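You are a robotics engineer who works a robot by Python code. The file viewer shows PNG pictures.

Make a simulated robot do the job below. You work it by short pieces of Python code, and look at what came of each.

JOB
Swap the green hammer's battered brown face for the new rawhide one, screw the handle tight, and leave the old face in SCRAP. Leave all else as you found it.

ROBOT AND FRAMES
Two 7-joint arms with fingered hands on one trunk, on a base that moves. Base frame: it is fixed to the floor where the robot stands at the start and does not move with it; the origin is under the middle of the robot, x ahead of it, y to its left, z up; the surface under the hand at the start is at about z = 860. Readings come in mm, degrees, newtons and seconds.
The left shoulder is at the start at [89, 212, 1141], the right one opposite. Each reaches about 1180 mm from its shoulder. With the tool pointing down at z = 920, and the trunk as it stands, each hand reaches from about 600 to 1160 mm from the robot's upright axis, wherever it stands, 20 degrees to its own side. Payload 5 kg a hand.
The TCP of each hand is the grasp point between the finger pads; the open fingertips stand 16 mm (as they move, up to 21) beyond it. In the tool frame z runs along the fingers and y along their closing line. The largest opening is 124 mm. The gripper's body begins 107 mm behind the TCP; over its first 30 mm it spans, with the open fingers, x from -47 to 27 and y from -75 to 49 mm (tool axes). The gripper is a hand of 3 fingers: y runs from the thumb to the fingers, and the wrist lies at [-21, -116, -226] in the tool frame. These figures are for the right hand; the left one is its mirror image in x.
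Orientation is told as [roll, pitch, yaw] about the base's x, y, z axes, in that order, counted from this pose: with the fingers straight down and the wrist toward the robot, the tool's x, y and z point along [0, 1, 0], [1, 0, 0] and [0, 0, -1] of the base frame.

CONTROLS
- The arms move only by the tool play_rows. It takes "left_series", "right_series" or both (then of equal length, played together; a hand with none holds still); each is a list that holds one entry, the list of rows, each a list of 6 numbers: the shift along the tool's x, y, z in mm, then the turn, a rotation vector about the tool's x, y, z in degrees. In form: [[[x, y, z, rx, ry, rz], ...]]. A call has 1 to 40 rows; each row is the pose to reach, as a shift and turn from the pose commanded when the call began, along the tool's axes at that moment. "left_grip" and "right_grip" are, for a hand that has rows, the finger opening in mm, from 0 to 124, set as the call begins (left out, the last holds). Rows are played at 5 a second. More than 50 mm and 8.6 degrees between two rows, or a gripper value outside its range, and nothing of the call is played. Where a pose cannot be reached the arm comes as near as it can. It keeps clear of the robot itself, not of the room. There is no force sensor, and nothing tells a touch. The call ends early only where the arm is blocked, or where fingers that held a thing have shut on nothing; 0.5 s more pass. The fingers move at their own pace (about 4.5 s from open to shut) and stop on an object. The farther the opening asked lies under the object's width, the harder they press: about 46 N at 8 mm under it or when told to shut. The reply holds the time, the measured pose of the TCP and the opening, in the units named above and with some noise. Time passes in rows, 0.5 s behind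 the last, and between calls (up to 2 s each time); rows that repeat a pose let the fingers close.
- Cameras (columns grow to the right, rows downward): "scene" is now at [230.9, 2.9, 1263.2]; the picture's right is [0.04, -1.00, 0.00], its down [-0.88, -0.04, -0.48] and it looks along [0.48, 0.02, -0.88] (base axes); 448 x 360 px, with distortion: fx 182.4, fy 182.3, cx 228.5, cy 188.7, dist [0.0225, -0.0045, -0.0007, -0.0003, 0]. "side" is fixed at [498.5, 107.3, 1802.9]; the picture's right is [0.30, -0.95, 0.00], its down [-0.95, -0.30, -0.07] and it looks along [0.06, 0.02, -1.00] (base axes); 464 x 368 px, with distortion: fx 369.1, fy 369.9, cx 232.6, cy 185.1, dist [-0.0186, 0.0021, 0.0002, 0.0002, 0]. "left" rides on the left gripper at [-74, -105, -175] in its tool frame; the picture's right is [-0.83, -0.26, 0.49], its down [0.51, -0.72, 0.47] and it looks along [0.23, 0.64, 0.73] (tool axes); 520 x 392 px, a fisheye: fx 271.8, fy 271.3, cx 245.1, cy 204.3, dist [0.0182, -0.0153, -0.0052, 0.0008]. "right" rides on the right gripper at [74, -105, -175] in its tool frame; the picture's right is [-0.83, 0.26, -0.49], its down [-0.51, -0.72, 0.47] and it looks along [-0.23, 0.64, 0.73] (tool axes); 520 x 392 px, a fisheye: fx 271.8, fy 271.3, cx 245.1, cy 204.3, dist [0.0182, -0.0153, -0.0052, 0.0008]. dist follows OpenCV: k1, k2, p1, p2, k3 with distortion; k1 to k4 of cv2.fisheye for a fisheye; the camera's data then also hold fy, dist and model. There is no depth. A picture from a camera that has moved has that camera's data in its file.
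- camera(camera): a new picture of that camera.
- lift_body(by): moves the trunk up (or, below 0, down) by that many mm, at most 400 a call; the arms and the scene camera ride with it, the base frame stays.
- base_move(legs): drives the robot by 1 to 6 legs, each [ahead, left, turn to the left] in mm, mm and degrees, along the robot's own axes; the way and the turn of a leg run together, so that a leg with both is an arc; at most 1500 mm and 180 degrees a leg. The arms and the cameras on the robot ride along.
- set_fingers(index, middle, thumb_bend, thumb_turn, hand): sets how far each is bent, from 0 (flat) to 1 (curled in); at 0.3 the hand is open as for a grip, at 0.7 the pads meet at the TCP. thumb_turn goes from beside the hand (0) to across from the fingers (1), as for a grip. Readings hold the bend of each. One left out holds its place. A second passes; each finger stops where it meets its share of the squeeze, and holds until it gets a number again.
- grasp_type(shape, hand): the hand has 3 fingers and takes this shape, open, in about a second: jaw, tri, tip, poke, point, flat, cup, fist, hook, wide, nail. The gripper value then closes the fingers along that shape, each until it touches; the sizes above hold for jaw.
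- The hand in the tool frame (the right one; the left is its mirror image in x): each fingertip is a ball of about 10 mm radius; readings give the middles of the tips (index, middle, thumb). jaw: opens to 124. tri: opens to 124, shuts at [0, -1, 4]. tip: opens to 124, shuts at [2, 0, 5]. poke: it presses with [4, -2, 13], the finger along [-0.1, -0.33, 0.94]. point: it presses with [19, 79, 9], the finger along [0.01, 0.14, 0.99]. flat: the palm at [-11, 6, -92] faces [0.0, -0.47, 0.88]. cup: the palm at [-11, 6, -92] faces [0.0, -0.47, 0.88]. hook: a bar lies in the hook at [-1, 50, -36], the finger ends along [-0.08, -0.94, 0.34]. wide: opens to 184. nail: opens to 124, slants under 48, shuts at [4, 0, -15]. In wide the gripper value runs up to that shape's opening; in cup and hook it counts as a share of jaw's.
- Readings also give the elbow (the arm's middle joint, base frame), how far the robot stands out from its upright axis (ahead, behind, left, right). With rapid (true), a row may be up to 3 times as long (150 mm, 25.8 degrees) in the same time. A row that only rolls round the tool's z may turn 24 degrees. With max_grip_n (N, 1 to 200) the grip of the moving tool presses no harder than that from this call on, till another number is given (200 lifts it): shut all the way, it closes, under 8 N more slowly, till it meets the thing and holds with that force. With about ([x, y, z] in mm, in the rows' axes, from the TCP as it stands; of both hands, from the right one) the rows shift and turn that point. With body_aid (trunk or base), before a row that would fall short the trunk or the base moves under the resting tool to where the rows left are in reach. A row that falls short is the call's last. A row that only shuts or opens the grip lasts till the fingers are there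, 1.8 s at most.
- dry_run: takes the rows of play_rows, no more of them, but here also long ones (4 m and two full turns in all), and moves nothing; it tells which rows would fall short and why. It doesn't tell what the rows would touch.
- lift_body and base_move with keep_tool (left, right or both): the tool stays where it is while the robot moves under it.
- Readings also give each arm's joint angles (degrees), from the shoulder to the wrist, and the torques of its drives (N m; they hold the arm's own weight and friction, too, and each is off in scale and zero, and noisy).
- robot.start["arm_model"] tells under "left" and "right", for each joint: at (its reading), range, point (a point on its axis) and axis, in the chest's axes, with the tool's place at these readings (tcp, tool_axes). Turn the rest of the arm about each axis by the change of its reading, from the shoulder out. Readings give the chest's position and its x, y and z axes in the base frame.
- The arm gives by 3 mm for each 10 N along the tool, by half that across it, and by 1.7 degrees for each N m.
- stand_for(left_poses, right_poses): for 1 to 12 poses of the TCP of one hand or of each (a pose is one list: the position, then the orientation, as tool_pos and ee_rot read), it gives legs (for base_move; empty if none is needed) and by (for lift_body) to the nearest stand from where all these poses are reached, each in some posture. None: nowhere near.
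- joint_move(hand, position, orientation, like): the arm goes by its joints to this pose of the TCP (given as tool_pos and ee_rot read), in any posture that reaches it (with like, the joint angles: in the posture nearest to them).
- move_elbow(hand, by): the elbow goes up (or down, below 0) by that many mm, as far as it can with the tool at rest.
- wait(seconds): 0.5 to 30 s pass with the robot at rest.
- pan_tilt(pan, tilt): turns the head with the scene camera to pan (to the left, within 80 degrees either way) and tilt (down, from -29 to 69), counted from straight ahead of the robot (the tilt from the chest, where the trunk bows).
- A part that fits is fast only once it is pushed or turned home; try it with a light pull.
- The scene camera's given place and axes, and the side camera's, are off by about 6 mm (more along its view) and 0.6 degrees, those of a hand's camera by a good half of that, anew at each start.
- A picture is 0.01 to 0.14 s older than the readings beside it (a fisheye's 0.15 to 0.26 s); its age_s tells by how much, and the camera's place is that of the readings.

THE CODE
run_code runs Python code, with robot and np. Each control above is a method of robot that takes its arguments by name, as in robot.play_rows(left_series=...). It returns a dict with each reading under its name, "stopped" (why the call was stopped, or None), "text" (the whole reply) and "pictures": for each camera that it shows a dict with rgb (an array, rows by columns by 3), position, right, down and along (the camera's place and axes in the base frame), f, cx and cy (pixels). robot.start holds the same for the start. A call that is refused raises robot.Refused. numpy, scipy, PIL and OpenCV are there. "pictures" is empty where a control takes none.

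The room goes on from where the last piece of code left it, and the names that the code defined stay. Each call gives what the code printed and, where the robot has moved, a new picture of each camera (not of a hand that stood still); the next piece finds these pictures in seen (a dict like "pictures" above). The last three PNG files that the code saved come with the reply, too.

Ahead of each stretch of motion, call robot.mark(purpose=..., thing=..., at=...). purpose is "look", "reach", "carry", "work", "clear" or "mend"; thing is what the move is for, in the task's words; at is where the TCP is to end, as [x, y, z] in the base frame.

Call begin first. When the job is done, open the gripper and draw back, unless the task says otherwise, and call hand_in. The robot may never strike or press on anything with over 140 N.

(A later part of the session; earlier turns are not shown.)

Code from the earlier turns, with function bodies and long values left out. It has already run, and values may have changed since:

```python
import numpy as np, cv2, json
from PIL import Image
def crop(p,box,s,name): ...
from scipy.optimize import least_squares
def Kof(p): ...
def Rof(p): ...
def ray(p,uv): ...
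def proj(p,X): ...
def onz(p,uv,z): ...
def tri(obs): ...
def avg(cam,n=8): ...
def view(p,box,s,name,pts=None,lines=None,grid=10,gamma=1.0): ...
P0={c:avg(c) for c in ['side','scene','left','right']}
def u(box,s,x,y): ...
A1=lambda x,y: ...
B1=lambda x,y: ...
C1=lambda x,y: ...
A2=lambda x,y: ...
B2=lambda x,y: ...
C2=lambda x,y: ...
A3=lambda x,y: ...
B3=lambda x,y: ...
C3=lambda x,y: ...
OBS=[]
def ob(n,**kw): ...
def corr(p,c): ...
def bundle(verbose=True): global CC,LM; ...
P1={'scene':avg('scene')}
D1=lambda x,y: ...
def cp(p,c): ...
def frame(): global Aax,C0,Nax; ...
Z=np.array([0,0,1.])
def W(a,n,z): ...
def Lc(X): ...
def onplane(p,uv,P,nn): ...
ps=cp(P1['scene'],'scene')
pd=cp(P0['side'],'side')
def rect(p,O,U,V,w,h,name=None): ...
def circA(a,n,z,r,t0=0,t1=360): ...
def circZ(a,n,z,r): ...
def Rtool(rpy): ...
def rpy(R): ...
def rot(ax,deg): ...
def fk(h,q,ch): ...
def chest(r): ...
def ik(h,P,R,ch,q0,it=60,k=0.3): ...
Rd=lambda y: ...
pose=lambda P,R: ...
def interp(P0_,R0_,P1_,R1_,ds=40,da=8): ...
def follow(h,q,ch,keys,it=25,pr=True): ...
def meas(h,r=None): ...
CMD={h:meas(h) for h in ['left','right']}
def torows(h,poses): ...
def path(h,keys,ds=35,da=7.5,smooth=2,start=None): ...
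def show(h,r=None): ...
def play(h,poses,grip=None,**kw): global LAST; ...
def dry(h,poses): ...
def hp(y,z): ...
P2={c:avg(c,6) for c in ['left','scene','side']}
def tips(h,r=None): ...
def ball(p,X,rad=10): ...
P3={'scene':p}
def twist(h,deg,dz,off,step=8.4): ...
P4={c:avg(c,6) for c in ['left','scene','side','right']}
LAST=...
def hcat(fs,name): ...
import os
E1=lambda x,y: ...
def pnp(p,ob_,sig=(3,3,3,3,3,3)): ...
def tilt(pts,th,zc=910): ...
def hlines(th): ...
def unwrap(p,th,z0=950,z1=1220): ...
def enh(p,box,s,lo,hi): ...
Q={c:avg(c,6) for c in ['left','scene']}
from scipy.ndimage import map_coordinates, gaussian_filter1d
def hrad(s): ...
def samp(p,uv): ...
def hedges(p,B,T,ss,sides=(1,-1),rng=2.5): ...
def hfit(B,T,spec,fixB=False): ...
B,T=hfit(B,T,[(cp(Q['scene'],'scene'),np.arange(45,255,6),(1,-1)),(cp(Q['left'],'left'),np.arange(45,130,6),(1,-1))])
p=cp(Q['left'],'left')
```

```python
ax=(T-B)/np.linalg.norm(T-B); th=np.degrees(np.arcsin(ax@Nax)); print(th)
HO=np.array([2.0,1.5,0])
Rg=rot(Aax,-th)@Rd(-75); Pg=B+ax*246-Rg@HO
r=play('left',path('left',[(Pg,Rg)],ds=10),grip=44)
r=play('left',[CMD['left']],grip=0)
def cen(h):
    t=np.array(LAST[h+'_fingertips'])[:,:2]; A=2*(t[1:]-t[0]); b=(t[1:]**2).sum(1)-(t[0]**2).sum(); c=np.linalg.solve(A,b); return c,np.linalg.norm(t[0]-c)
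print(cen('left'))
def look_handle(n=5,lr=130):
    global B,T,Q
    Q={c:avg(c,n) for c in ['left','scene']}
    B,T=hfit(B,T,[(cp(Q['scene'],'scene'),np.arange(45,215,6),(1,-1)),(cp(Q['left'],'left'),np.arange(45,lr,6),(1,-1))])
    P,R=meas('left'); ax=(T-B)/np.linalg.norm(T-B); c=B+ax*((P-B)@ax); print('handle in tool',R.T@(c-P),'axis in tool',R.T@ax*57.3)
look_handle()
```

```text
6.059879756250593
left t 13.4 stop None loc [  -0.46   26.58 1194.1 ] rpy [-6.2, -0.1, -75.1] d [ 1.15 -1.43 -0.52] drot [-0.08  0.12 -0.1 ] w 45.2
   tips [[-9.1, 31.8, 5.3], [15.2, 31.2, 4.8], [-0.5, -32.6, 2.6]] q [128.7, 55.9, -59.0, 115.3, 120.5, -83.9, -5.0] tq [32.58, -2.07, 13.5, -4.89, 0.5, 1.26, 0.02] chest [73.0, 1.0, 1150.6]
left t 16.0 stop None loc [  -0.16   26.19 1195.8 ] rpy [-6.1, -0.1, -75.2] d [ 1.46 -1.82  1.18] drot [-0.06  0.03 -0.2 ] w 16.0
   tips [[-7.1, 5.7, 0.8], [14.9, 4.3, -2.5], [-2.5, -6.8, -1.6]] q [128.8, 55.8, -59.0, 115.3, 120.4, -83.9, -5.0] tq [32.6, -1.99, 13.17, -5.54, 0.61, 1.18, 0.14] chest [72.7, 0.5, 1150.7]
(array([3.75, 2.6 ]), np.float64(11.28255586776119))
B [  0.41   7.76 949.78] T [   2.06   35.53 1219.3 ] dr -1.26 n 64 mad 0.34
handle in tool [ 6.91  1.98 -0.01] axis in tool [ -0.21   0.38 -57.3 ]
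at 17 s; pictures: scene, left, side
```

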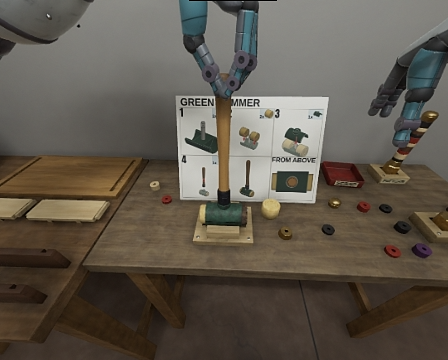

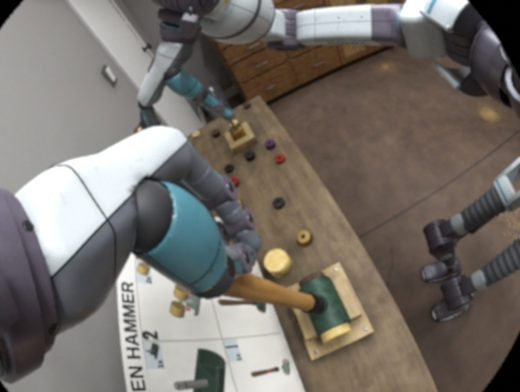

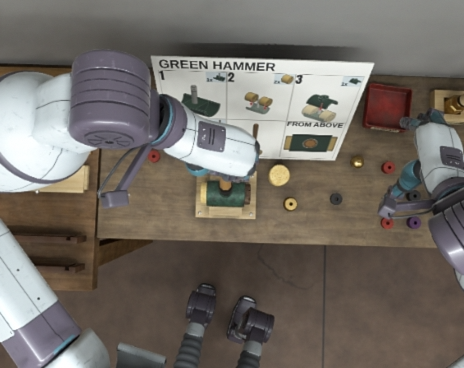

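```python
print(LAST['text'])
B,T=tilt([W(0,0,950),W(0,0,1221)],11)
look_handle()
p=cp(Q['left'],'left')
view(p,(190,200,390,370),6,'c.png',pts=list(LM.values()),lines=hlines(11)+[ball(p,X) for X in tips('left')],gamma=.7)
p=cp(Q['scene'],'scene')
view(p,(165,20,280,245),6,'a.png',pts=list(LM.values()),lines=hlines(11)+[ball(p,X) for X in tips('left')],gamma=.7)
p=cp(avg('side',5),'side')
view(p,(180,130,280,230),9,'b.png',lines=hlines(11),gamma=.7)
```

```text
time_s: 16.0
left_tool_pos: [552.1, 137.2, 1195.8]
left_ee_rot: [-6.1, -0.1, -75.2]
left_width: 16.0
left_shape: jaw
left_bend: [0.72, 0.73, 0.65, 1.0]
left_fingertips: [[-7.1, 5.7, 0.8], [14.9, 4.3, -2.5], [-2.5, -6.8, -1.6]]
left_joint angles: [128.8, 55.8, -59.0, 115.3, 120.4, -83.9, -5.0]
left_joint torques: [32.6, -1.99, 13.17, -5.54, 0.61, 1.18, 0.14]
left_elbow: [381.6, 590.6, 1181.8]
right_tool_pos: [671.5, -164.2, 1129.3]
right_ee_rot: [0.0, 0.0, 0.1]
right_width: 123.6
right_shape: jaw
right_bend: [0.3, 0.3, 0.3, 0.97]
right_fingertips: [[8.8, 70.7, 3.7], [-16.2, 72.5, 5.3], [0.5, -72.1, 2.4]]
right_joint angles: [113.4, 45.0, -47.2, 121.2, -115.2, 109.8, -120.6]
right_joint torques: [35.47, 5.81, 15.75, -1.3, -1.25, -0.9, 0.09]
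right_elbow: [444.3, -529.4, 1101.3]
left joints allow a turn about the tool's z of: [120.0, -140.0]
trunk travel left (down, up): [-331.0, 232.0]
robot x, y, heading: [1.3, -1.1, 0.1]
stands out: [768.0, 288.0, 682.0, 624.0]
chest position: [72.7, 0.5, 1150.7]
chest axes: [[0.8339, 0.0001, -0.5519], [0.0001, 1.0, 0.0003], [0.5519, -0.0004, 0.8339]]
head pan, tilt: [17.9, 42.1]
B [ -0.11  14.67 949.27] T [   1.36   46.62 1215.29] dr -0.85 n 85 mad 0.43
handle in tool [17.98  1.17  0.24] axis in tool [  0.75   0.33 -57.29]
at 17 s; pictures: c.png, a.png, b.png
```

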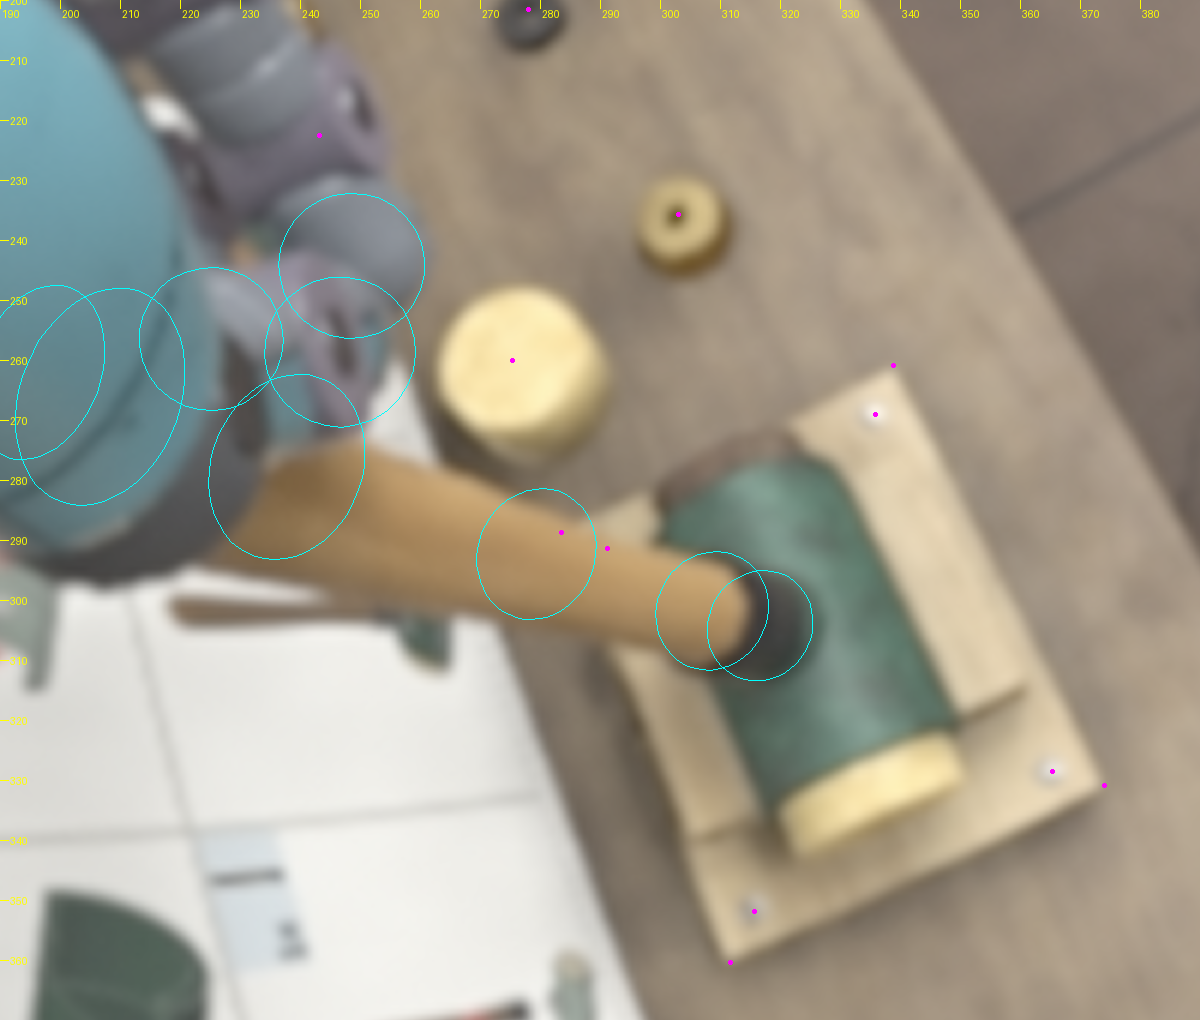

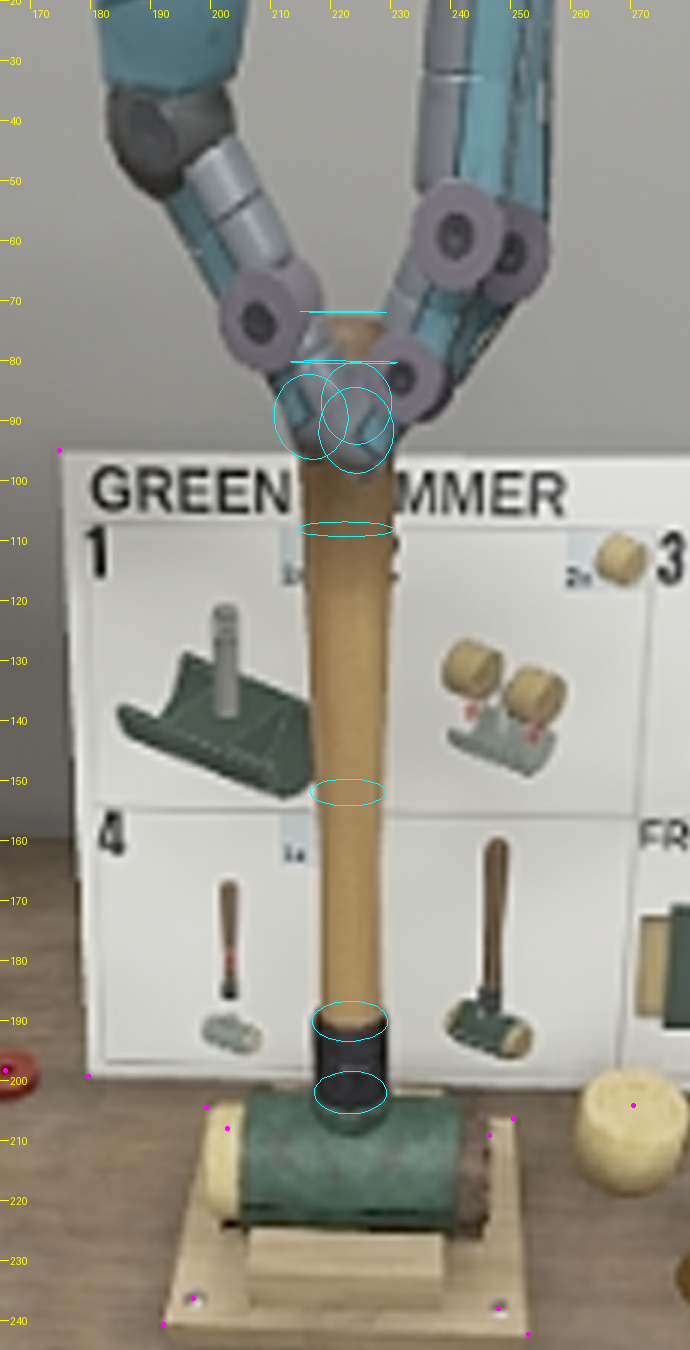

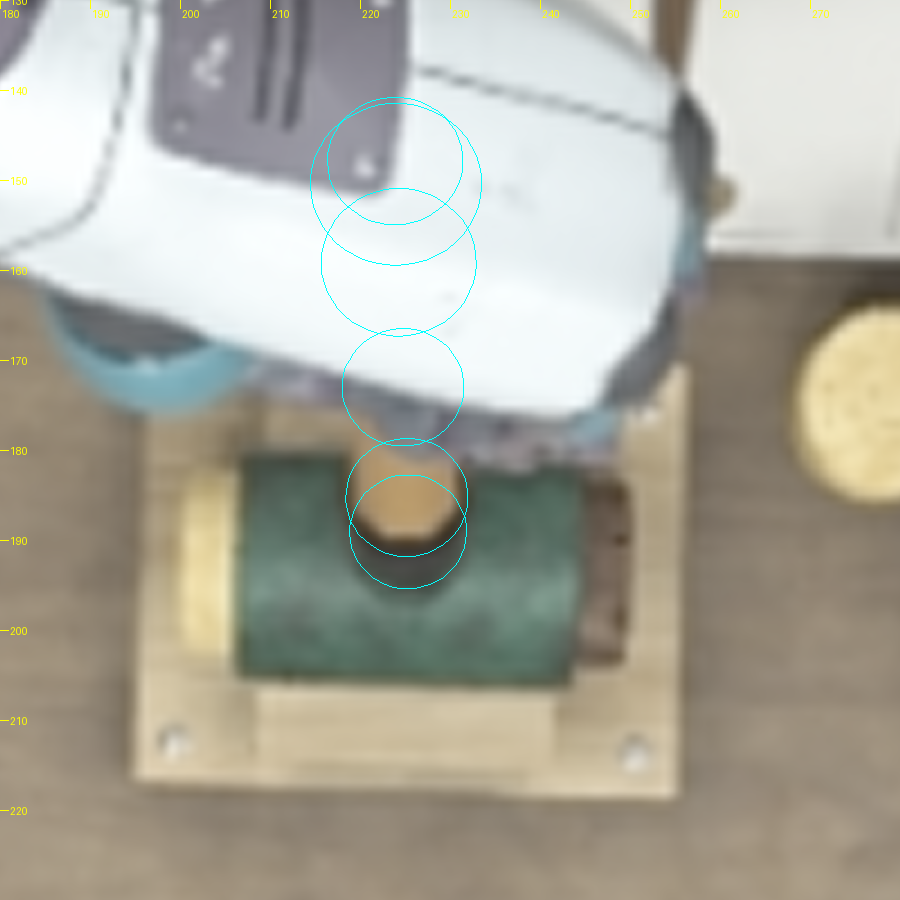

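```python
Q={c:avg(c,10) for c in ['left','scene','side']}
pL=cp(Q['left'],'left'); pS=cp(Q['scene'],'scene')
def hmodel(th,n0=1.0,zc=911):
    c=W(0,n0,zc); ax=rot(Aax,-th)@Z; return c+ax*39,c+ax*310
def sil(p,B,T):
    ax=(T-B)/np.linalg.norm(T-B); out=[]
    for sd in (1,-1):
        L=[]
        for s in np.linspace(0,271,60):
            c=B+ax*s; e=np.cross(ax,c-p['position']); e/=np.linalg.norm(e); L.append(c+sd*e*hrad(s))
        out.append(L)
    return out
for th in [10,11,12,13,14]:
    B,T=hmodel(th); ax=(T-B)/271; o=[]
    for xy in [(225,567),(300,585),(500,625),(580,642),(375,441),(440,465),(560,513)]:
        d=ray(pL,E1(*xy)); e=np.cross(ax,d); e/=np.linalg.norm(e); o.append((pL['position']-B)@e)
    tt=tips('left'); print(th,np.array(o),np.linalg.norm(np.cross(tt-B,ax),axis=1))
B,T=hmodel(12.3)
view(pL,(200,240,340,330),9,'c.png',lines=sil(pL,B,T),gamma=.7)
view(pS,(190,55,255,225),8,'a.png',lines=sil(pS,B,T),gamma=.7)
view(P0['left'],(150,150,310,370),6,'b.png',gamma=.7)
```

```text
10 [20.18 19.63 16.95 16.05 -6.64 -7.27 -7.79] [32.21 10.9  28.05]
11 [ 17.37  17.01  15.02  14.51  -9.68 -10.05  -9.96] [37.1  15.65 32.91]
12 [ 14.64  14.49  13.18  13.03 -12.62 -12.72 -12.02] [41.98 20.53 37.79]
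13 [ 12.    12.05  11.41  11.63 -15.45 -15.3  -13.99] [46.87 25.46 42.69]
14 [  9.44   9.7    9.72  10.29 -18.19 -17.77 -15.88] [51.74 30.41 47.59]
at 17 s; pictures: c.png, a.png, b.png
```

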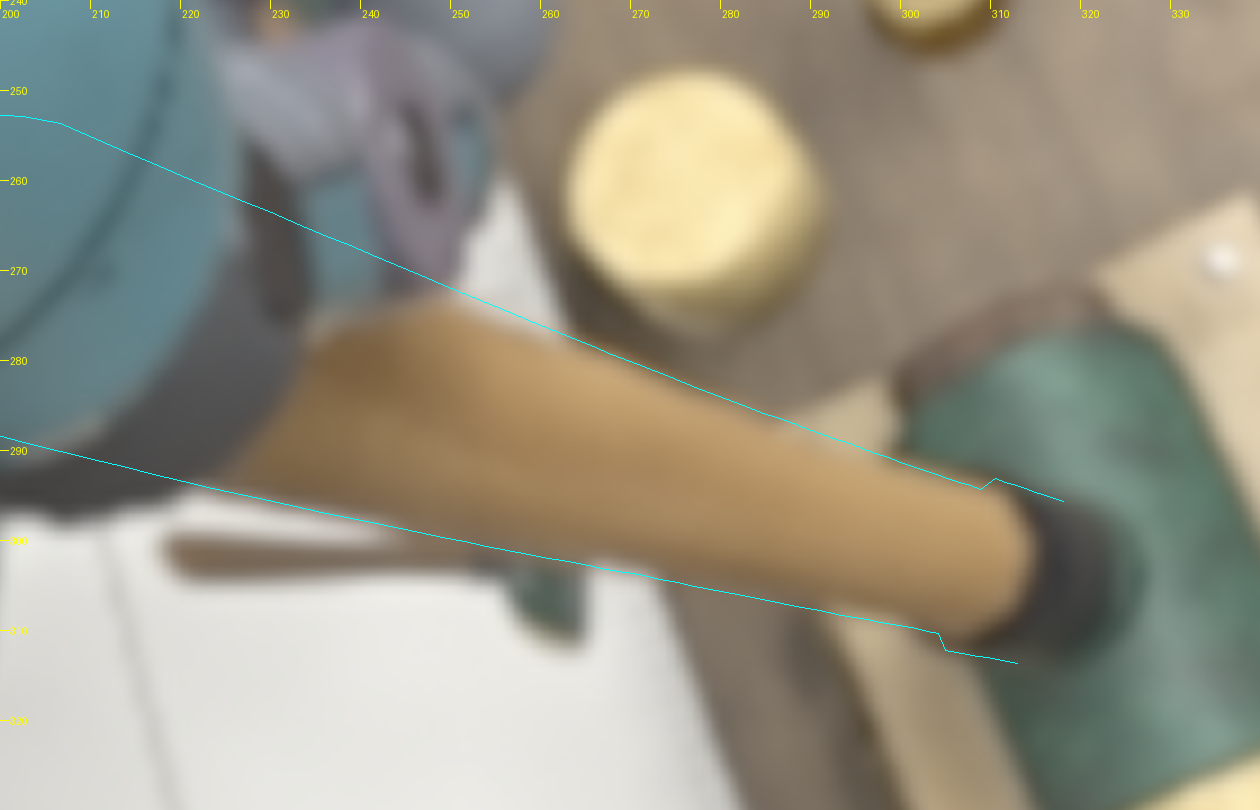

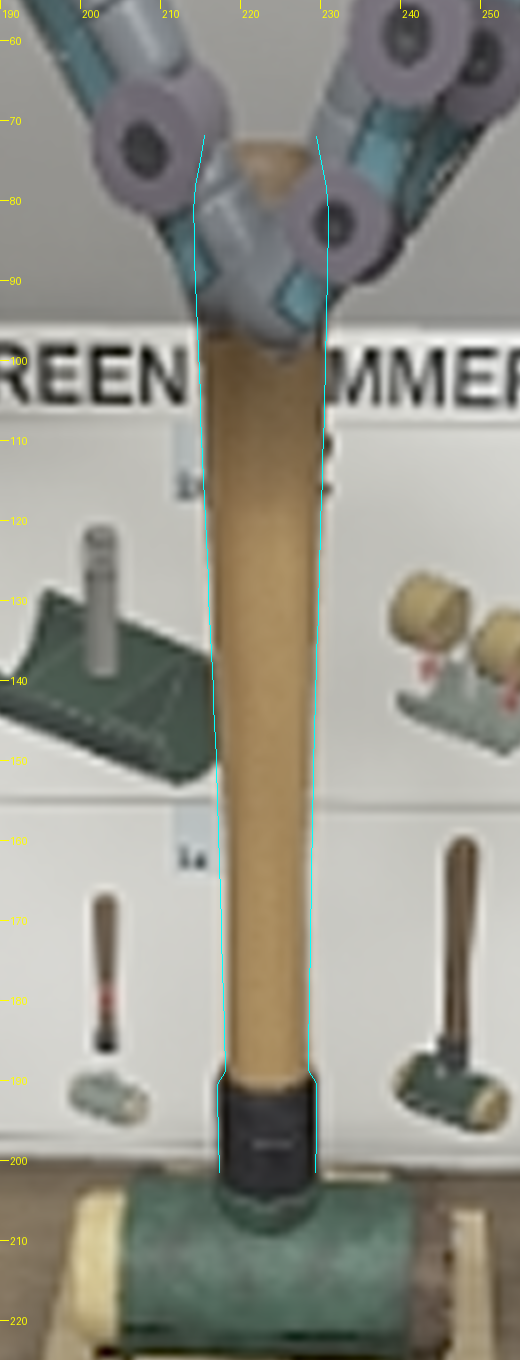

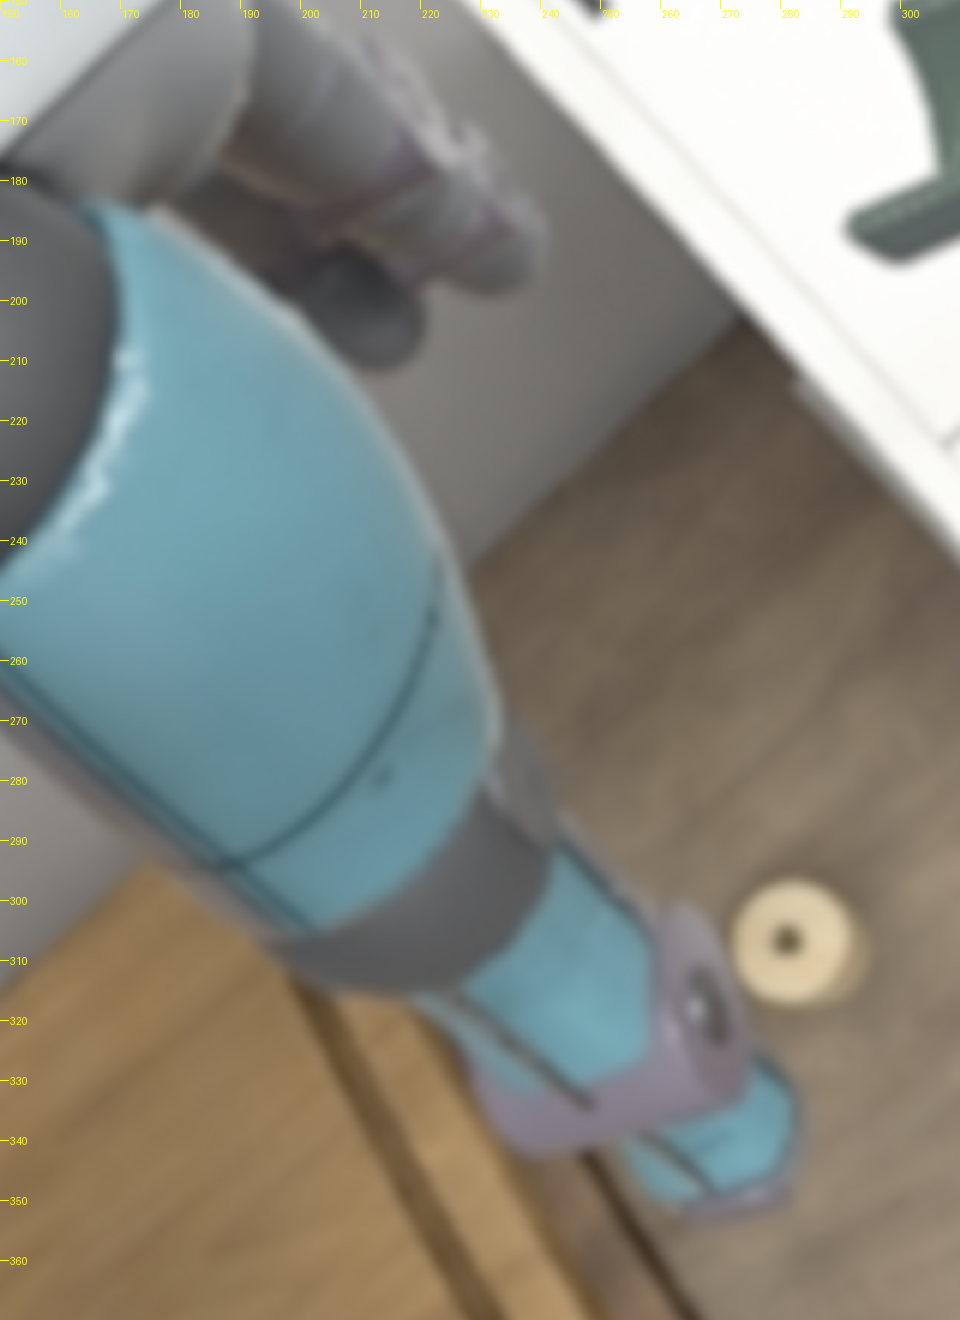

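```python
th=12.25; B,T=hmodel(th); ax=(T-B)/271
HO=np.array([1.0,1.5,0])
Rg=rot(Aax,-th)@Rd(-75); Pg=B+ax*246-Rg@HO+Aax*(-1.0)+Nax*1.3
robot.mark(purpose="mend",thing="green hammer's handle",at=[float(v) for v in Pg])
r=play('left',[CMD['left']],grip=46)
pL=cp(avg('left',4),'left'); pS=cp(avg('scene',4),'scene')
view(pL,(200,200,340,330),7,'c.png',lines=sil(pL,B,T),gamma=.7)
view(pS,(170,55,275,225),7,'a.png',lines=sil(pS,B,T),gamma=.7)
```

```text
left t 18.4 stop None loc [   0.3   27.1 1193.8] rpy [-6.1, 0.0, -75.2] d [ 1.92 -0.91 -0.82] drot [ 0.04  0.05 -0.2 ] w 44.0
   tips [[-7.9, 32.9, 4.2], [16.0, 32.8, 4.2], [-0.1, -34.1, 4.2]] q [128.7, 55.8, -59.0, 115.3, 120.4, -83.9, -5.0] tq [32.15, -1.67, 13.28, -4.56, 0.47, 1.27, 0.04] chest [72.6, 0.9, 1150.7]
at 18 s; pictures: scene, left, side, c.png, a.png
```

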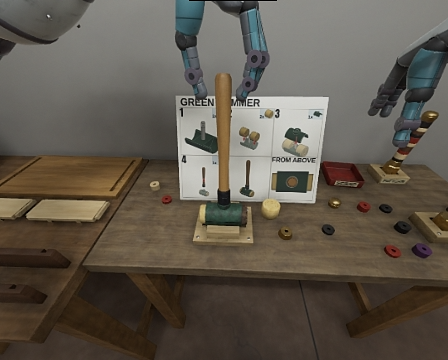

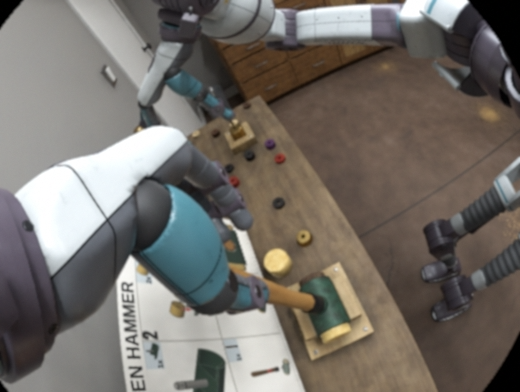

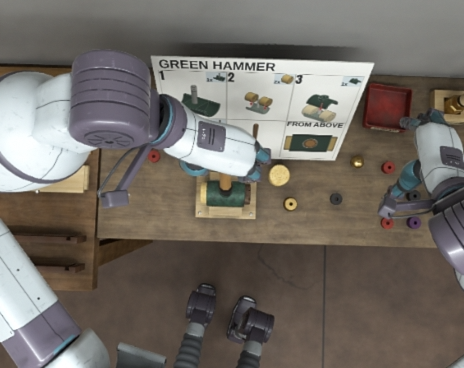

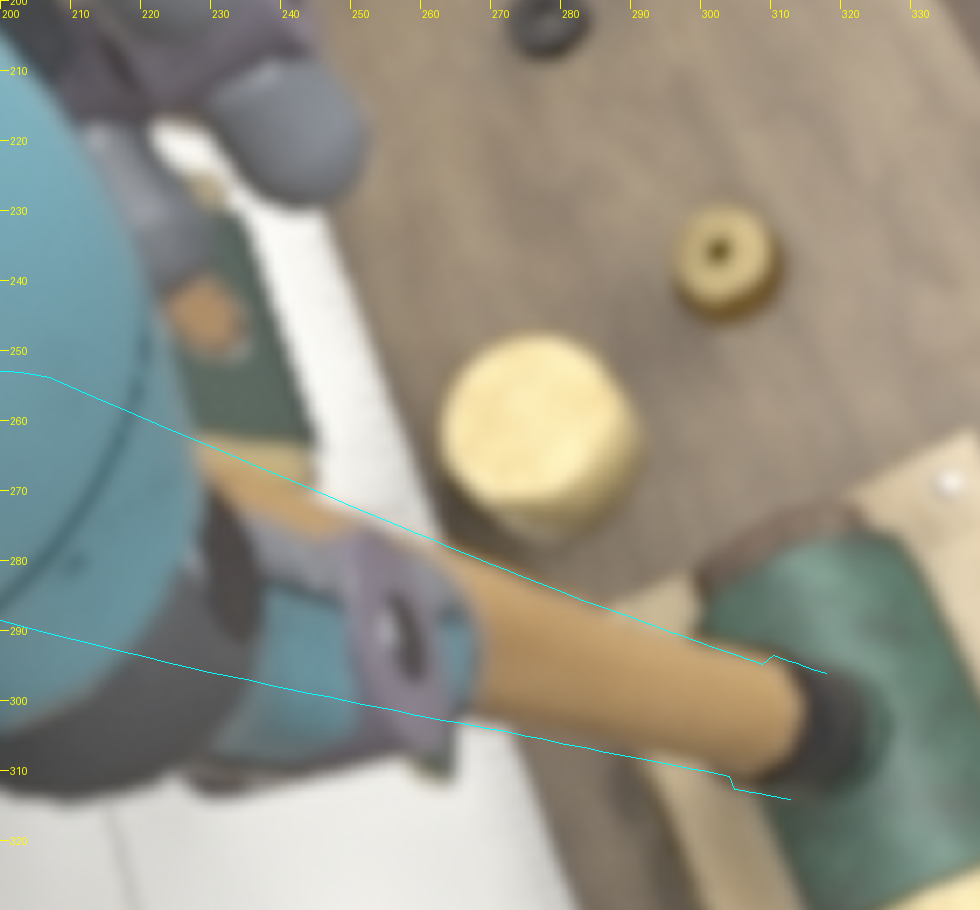

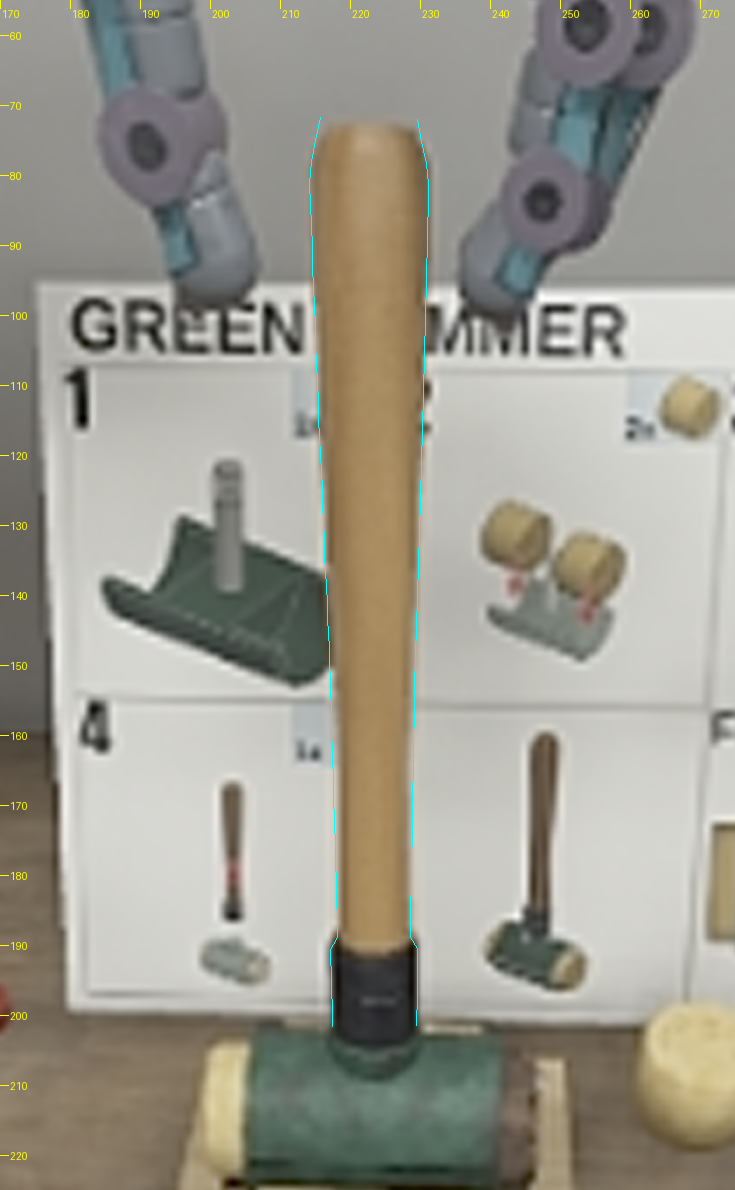

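```python
th=12.45; B,T=hmodel(th); ax=(T-B)/271
Rg=rot(Aax,-th)@Rd(-75); Pg=B+ax*246-Rg@HO+Aax*(-1.0)+Nax*1.3
r=play('left',path('left',[(Pg,Rg)],ds=11),grip=38)
def intool():
    P,R=meas('left'); ax=(T-B)/np.linalg.norm(T-B); c=B+ax*((P-B)@ax); print('handle in tool',R.T@(c-P),'axis in tool',R.T@ax*57.3,'s',(P-B)@ax)
intool()
r=play('left',[CMD['left']],grip=19,max_grip_n=14)
print(cen('left')); intool()
def vh(n=4):
    global pL,pS
    pL=cp(avg('left',n),'left'); pS=cp(avg('scene',n),'scene')
    view(pL,(200,200,400,380),5,'c.png',lines=sil(pL,B,T),pts=list(LM.values()),gamma=.7)
    view(pS,(170,55,275,245),7,'a.png',lines=sil(pS,B,T),gamma=.7)
vh()
```

```text
left t 19.8 stop None loc [  -2.13   61.71 1188.4 ] rpy [-12.6, 0.0, -75.2] d [ 0.38 -1.07 -1.11] drot [ 0.07  0.17 -0.21] w 40.2
   tips [[-8.3, 29.3, 4.4], [16.6, 29.5, 4.1], [0.4, -29.3, 2.5]] q [127.6, 54.1, -60.9, 107.8, 123.8, -86.2, -8.2] tq [35.24, -1.49, 14.37, -3.61, 0.83, 1.21, 0.11] chest [72.1, 0.6, 1149.6]
handle in tool [ 0.55  2.13 -0.01] axis in tool [ -0.15  -0.15 -57.3 ] s 244.96486881474345
left t 21.3 stop None loc [  -2.02   61.37 1189.  ] rpy [-12.5, 0.0, -75.2] d [ 0.49 -1.41 -0.51] drot [ 0.09  0.08 -0.21] w 26.1
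   tips [[-9.0, 21.7, 5.3], [14.9, 21.4, 3.9], [0.0, -22.1, 3.3]] q [127.6, 54.1, -60.9, 107.9, 123.7, -86.1, -8.2] tq [34.64, -1.91, 14.99, -3.93, 1.05, 0.9, 0.08] chest [72.3, 0.5, 1149.6]
(array([2.7 , 1.28]), np.float64(23.533422207275926))
handle in tool [ 1.01  2.01 -0.01] axis in tool [ -0.05  -0.15 -57.3 ] s 245.4769109526554
at 21 s; pictures: scene, left, side, c.png, a.png
```

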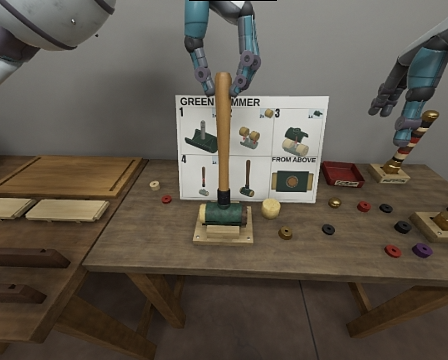

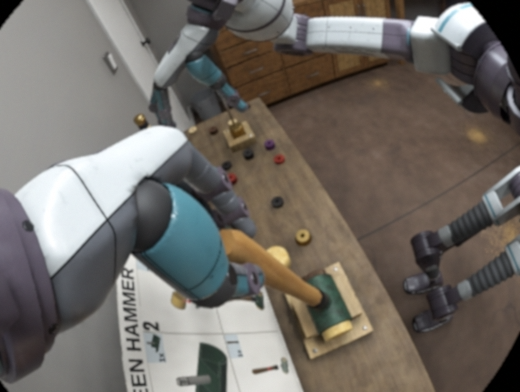

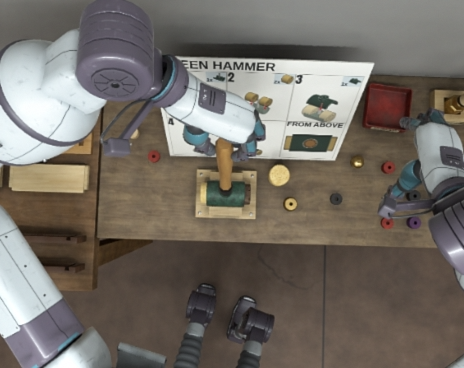

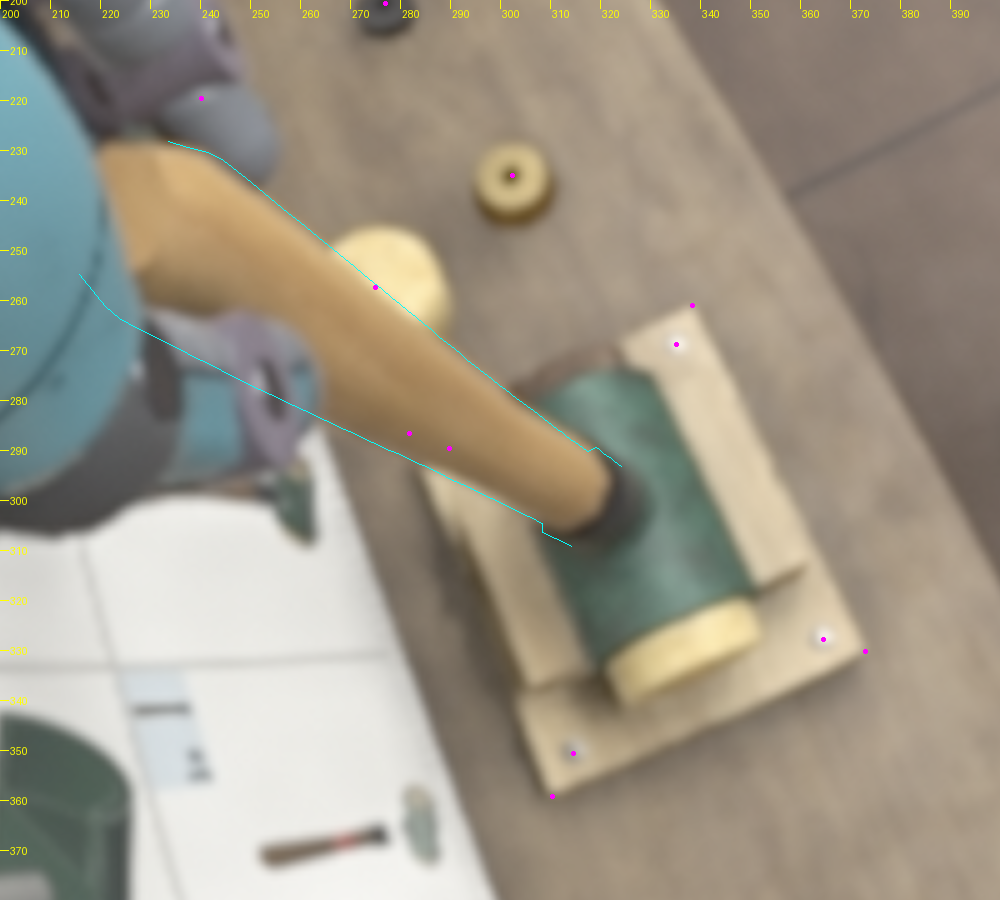

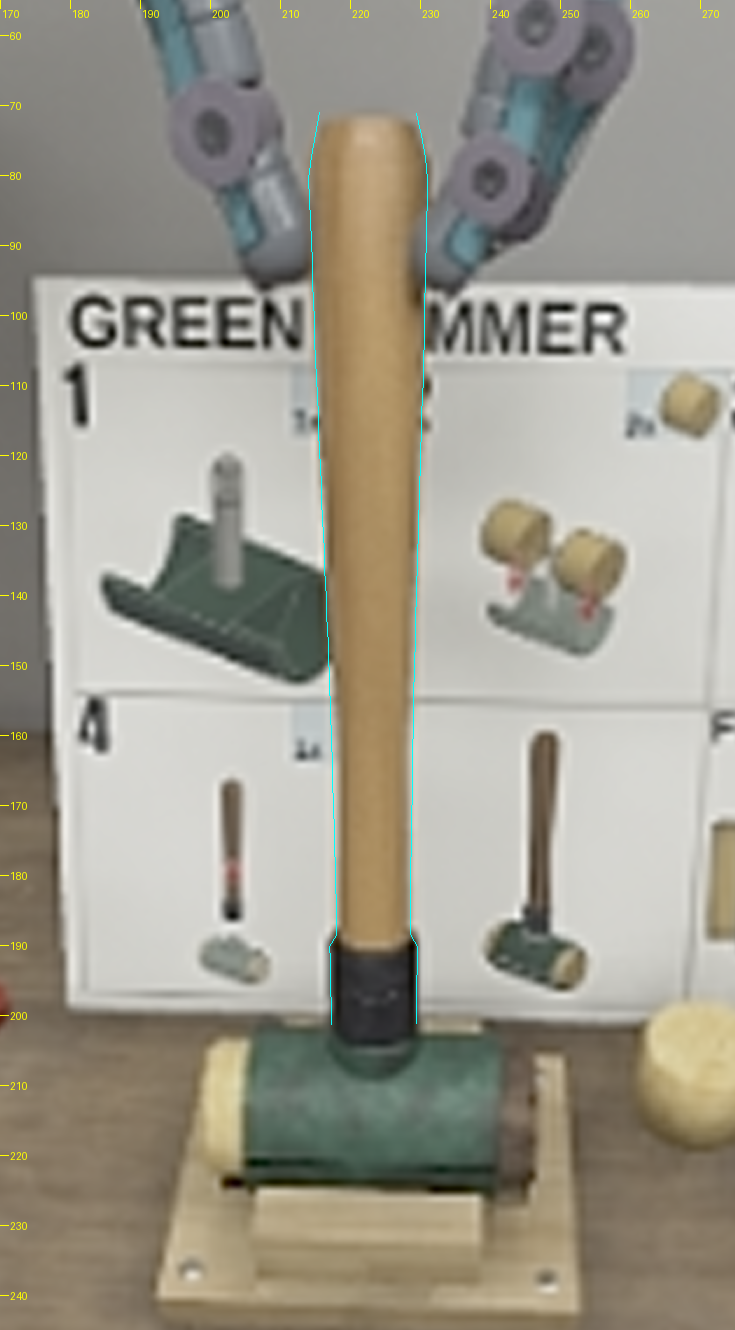

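```python
HO=np.array([2.5,1.5,0]); HX=W(-0.4,0.6,0)
P_,R_=CMD['left']; Pe,Re=hp(-75,1196)
pp=[]
for t in [0.08,0.24,0.42,0.6,0.78,0.93,1]:
    pp.append((P_+(Pe-P_)*t+Z*1.7*4*t*(1-t),rot(Aax,-12.45*(1-t))@Re))
robot.mark(purpose="mend",thing="green hammer's handle",at=[float(v) for v in Pe])
r=play('left',pp); print(cen('left'))
B,T=hmodel(0,0); intool(); vh()
```

```text
left t 23.1 stop stopped in row 7 (left hand): the held thing left the tool; the commanded pose is now the measured one loc [  -1.67    2.01 1194.  ] rpy [-1.0, 0.1, -75.0] d [ 0.25  3.9  -2.  ] drot [-0.16  0.99  0.  ] w 18.5
   tips [[-8.4, 19.7, 4.7], [15.3, 19.3, 4.7], [0.0, -20.6, 2.8]] q [130.6, 57.4, -58.8, 120.8, 117.9, -82.1, -3.0] tq [29.85, -2.77, 13.0, -6.07, 0.46, 1.24, 0.07] chest [73.0, 0.4, 1148.3]
time_s: 23.1
left_tool_pos: [528.4, 132.2, 1194.0]
left_ee_rot: [-1.0, 0.1, -75.0]
left_width: 18.5
left_shape: jaw
left_bend: [0.64, 0.64, 0.64, 1.0]
left_fingertips: [[-8.4, 19.7, 4.7], [15.3, 19.3, 4.7], [0.0, -20.6, 2.8]]
left_joint angles: [130.6, 57.4, -58.8, 120.8, 117.9, -82.1, -3.0]
left_joint torques: [29.85, -2.77, 13.0, -6.07, 0.46, 1.24, 0.07]
left_elbow: [368.4, 597.3, 1191.8]
right_tool_pos: [672.0, -164.5, 1128.2]
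right_ee_rot: [0.0, 0.1, 0.1]
right_width: 123.6
right_shape: jaw
right_bend: [0.3, 0.3, 0.3, 0.97]
right_fingertips: [[8.8, 70.7, 3.7], [-16.2, 72.5, 5.3], [0.5, -72.1, 2.4]]
right_joint angles: [113.4, 45.0, -47.2, 121.2, -115.2, 109.8, -120.6]
right_joint torques: [37.54, 4.75, 15.21, -1.9, -1.24, -0.71, 0.07]
right_elbow: [446.9, -534.1, 1102.1]
left joints allow a turn about the tool's z of: [130.0, -130.0]
trunk travel left (down, up): [-331.0, 232.0]
robot x, y, heading: [1.3, -1.1, 0.1]
stands out: [769.0, 288.0, 689.0, 624.0]
chest position: [73.0, 0.4, 1148.3]
chest axes: [[0.8337, 0.0, -0.5522], [0.0, 1.0, 0.0], [0.5522, 0.0, 0.8337]]
head pan, tilt: [17.9, 42.1]
stopped in row 7 (left hand): the held thing left the tool; the commanded pose is now the measured one
(array([3.14, 1.08]), np.float64(21.905824181953413))
handle in tool [-2.    1.69  0.03] axis in tool [ -1.    -0.1  -57.29] s 244.0
at 23 s; pictures: scene, left, side, c.png, a.png
```

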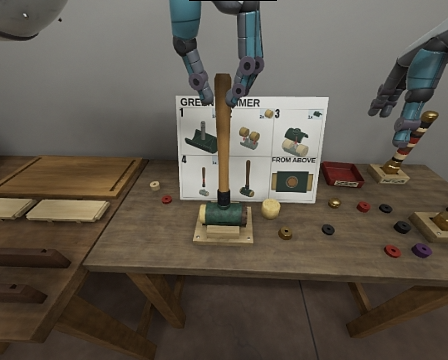

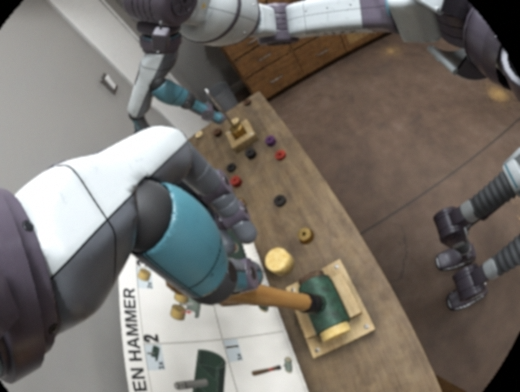

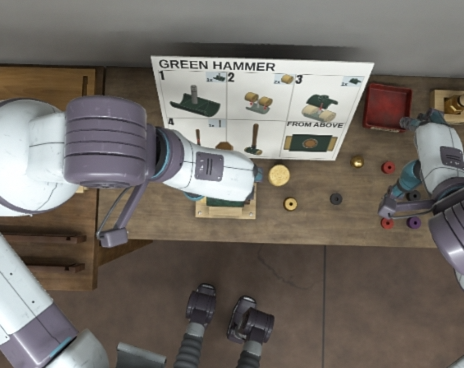

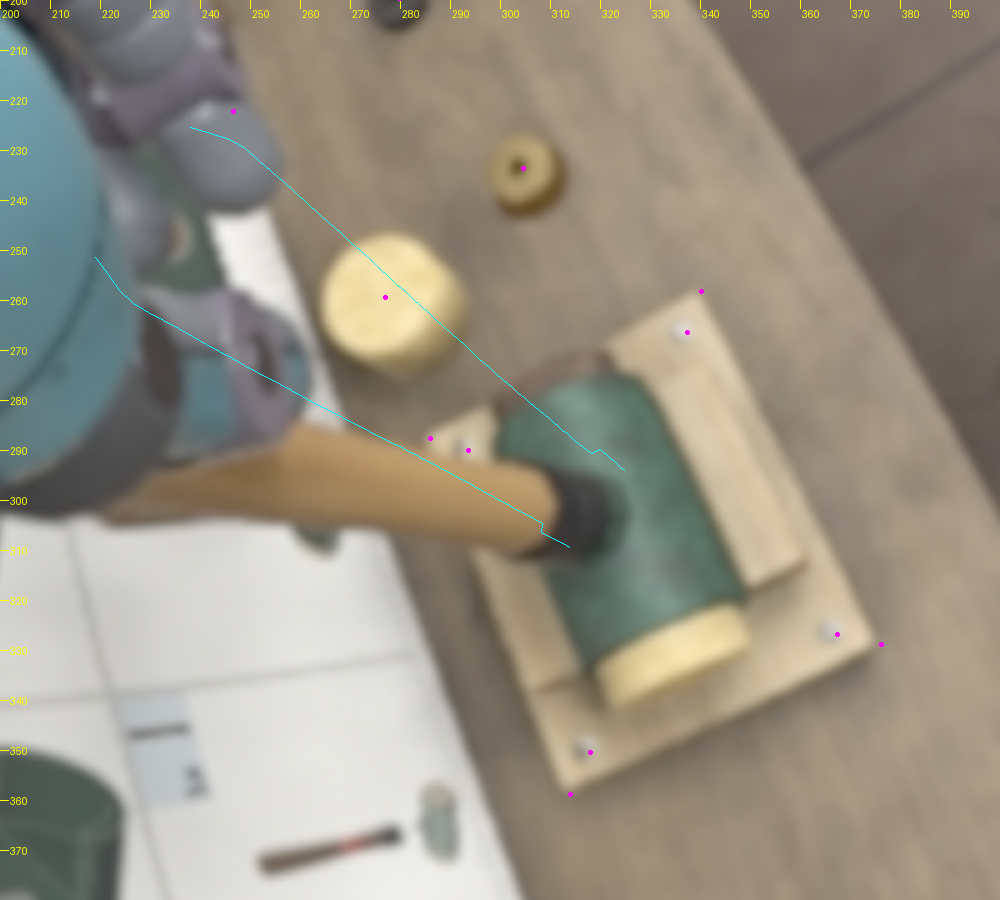

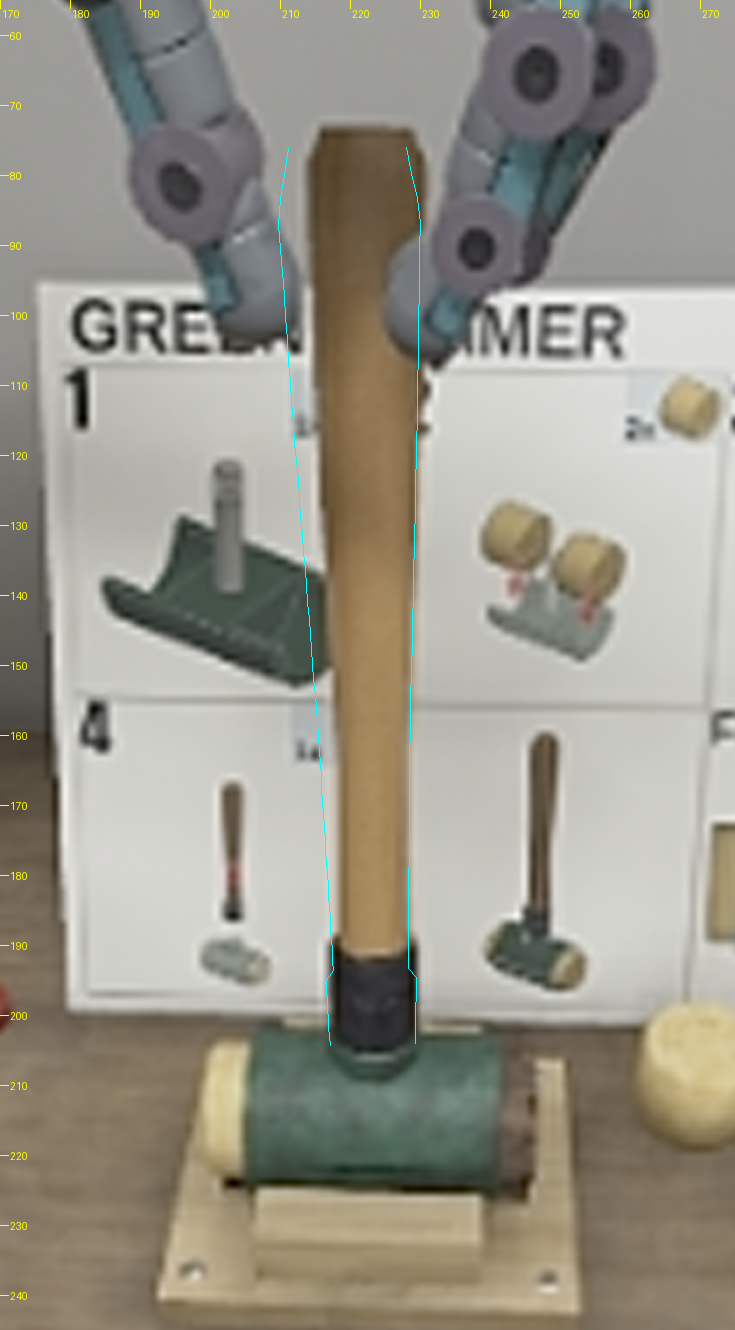

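```python
pS=cp(avg('scene',16),'scene'); pL=cp(avg('left',10),'left')
F1=lambda x,y:u((200,200),5,x,y)
pL=pnp(pL,dict(sFR=F1(683,330),cFR=F1(697,291),sFL=F1(829,632),cFL=F1(876,642),sBL=F1(585,748),cBL=F1(565,792),brass=F1(518,166),sBR=F1(461,447)),(3,3,3,1,1,1))
for th in [8,9,10,11]:
    B,T=hmodel(th,0); ax=(T-B)/271; o=[]
    for xy in [(150,518),(400,533),(480,547),(310,425),(400,440),(500,462)]:
        d=ray(pL,F1(*xy)); e=np.cross(ax,d); e/=np.linalg.norm(e); o.append((pL['position']-B)@e)
    tt=tips('left'); print(th,np.array(o),np.linalg.norm(np.cross(tt-B,ax),axis=1))
def unwrap(p,th,z0=950,z1=1220):
    c=W(0,0,910); Rt=rot(Aax,-th)
    X=np.array([[c+Rt@(W(x,0,z)-c) for x in (-20,20)] for z in (z1,z0)])
    im=rect(p,X[0,0],X[0,1]-X[0,0],X[1,0]-X[0,0],240,810).astype(float)
    g=cv2.GaussianBlur(im[...,0]+im[...,1],(0,0),sigmaX=1,sigmaY=7); m=cv2.GaussianBlur(g[:,80:160].mean(1,keepdims=True),(1,0),sigmaX=1,sigmaY=15)
    return np.clip(128+(g/m-1)*1300,0,255).astype(np.uint8)
Image.fromarray(np.hstack([unwrap(cp(P1['scene'],'scene'),0),unwrap(P3['scene'],0),unwrap(cp(P4['scene'],'scene'),6),unwrap(cp(Q['scene'],'scene'),12.3),unwrap(pS,9.5)])).save('a.png')
```

```text
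pnp [-0.71  0.15 -0.56 -0.12  0.25 -0.19] 0.37751828887411426
8 [23.67 16.2  15.89 -3.37 -6.31 -8.66] [48.75 28.11 43.08]
9 [21.35 14.71 14.86 -5.67 -8.19 -9.89] [53.23 32.01 47.29]
10 [ 19.1   13.29  13.88  -7.88  -9.98 -11.06] [57.74 36.14 51.6 ]
11 [ 16.92  11.93  12.94 -10.01 -11.7  -12.16] [62.28 40.41 55.99]
at 23 s; pictures: a.png
```

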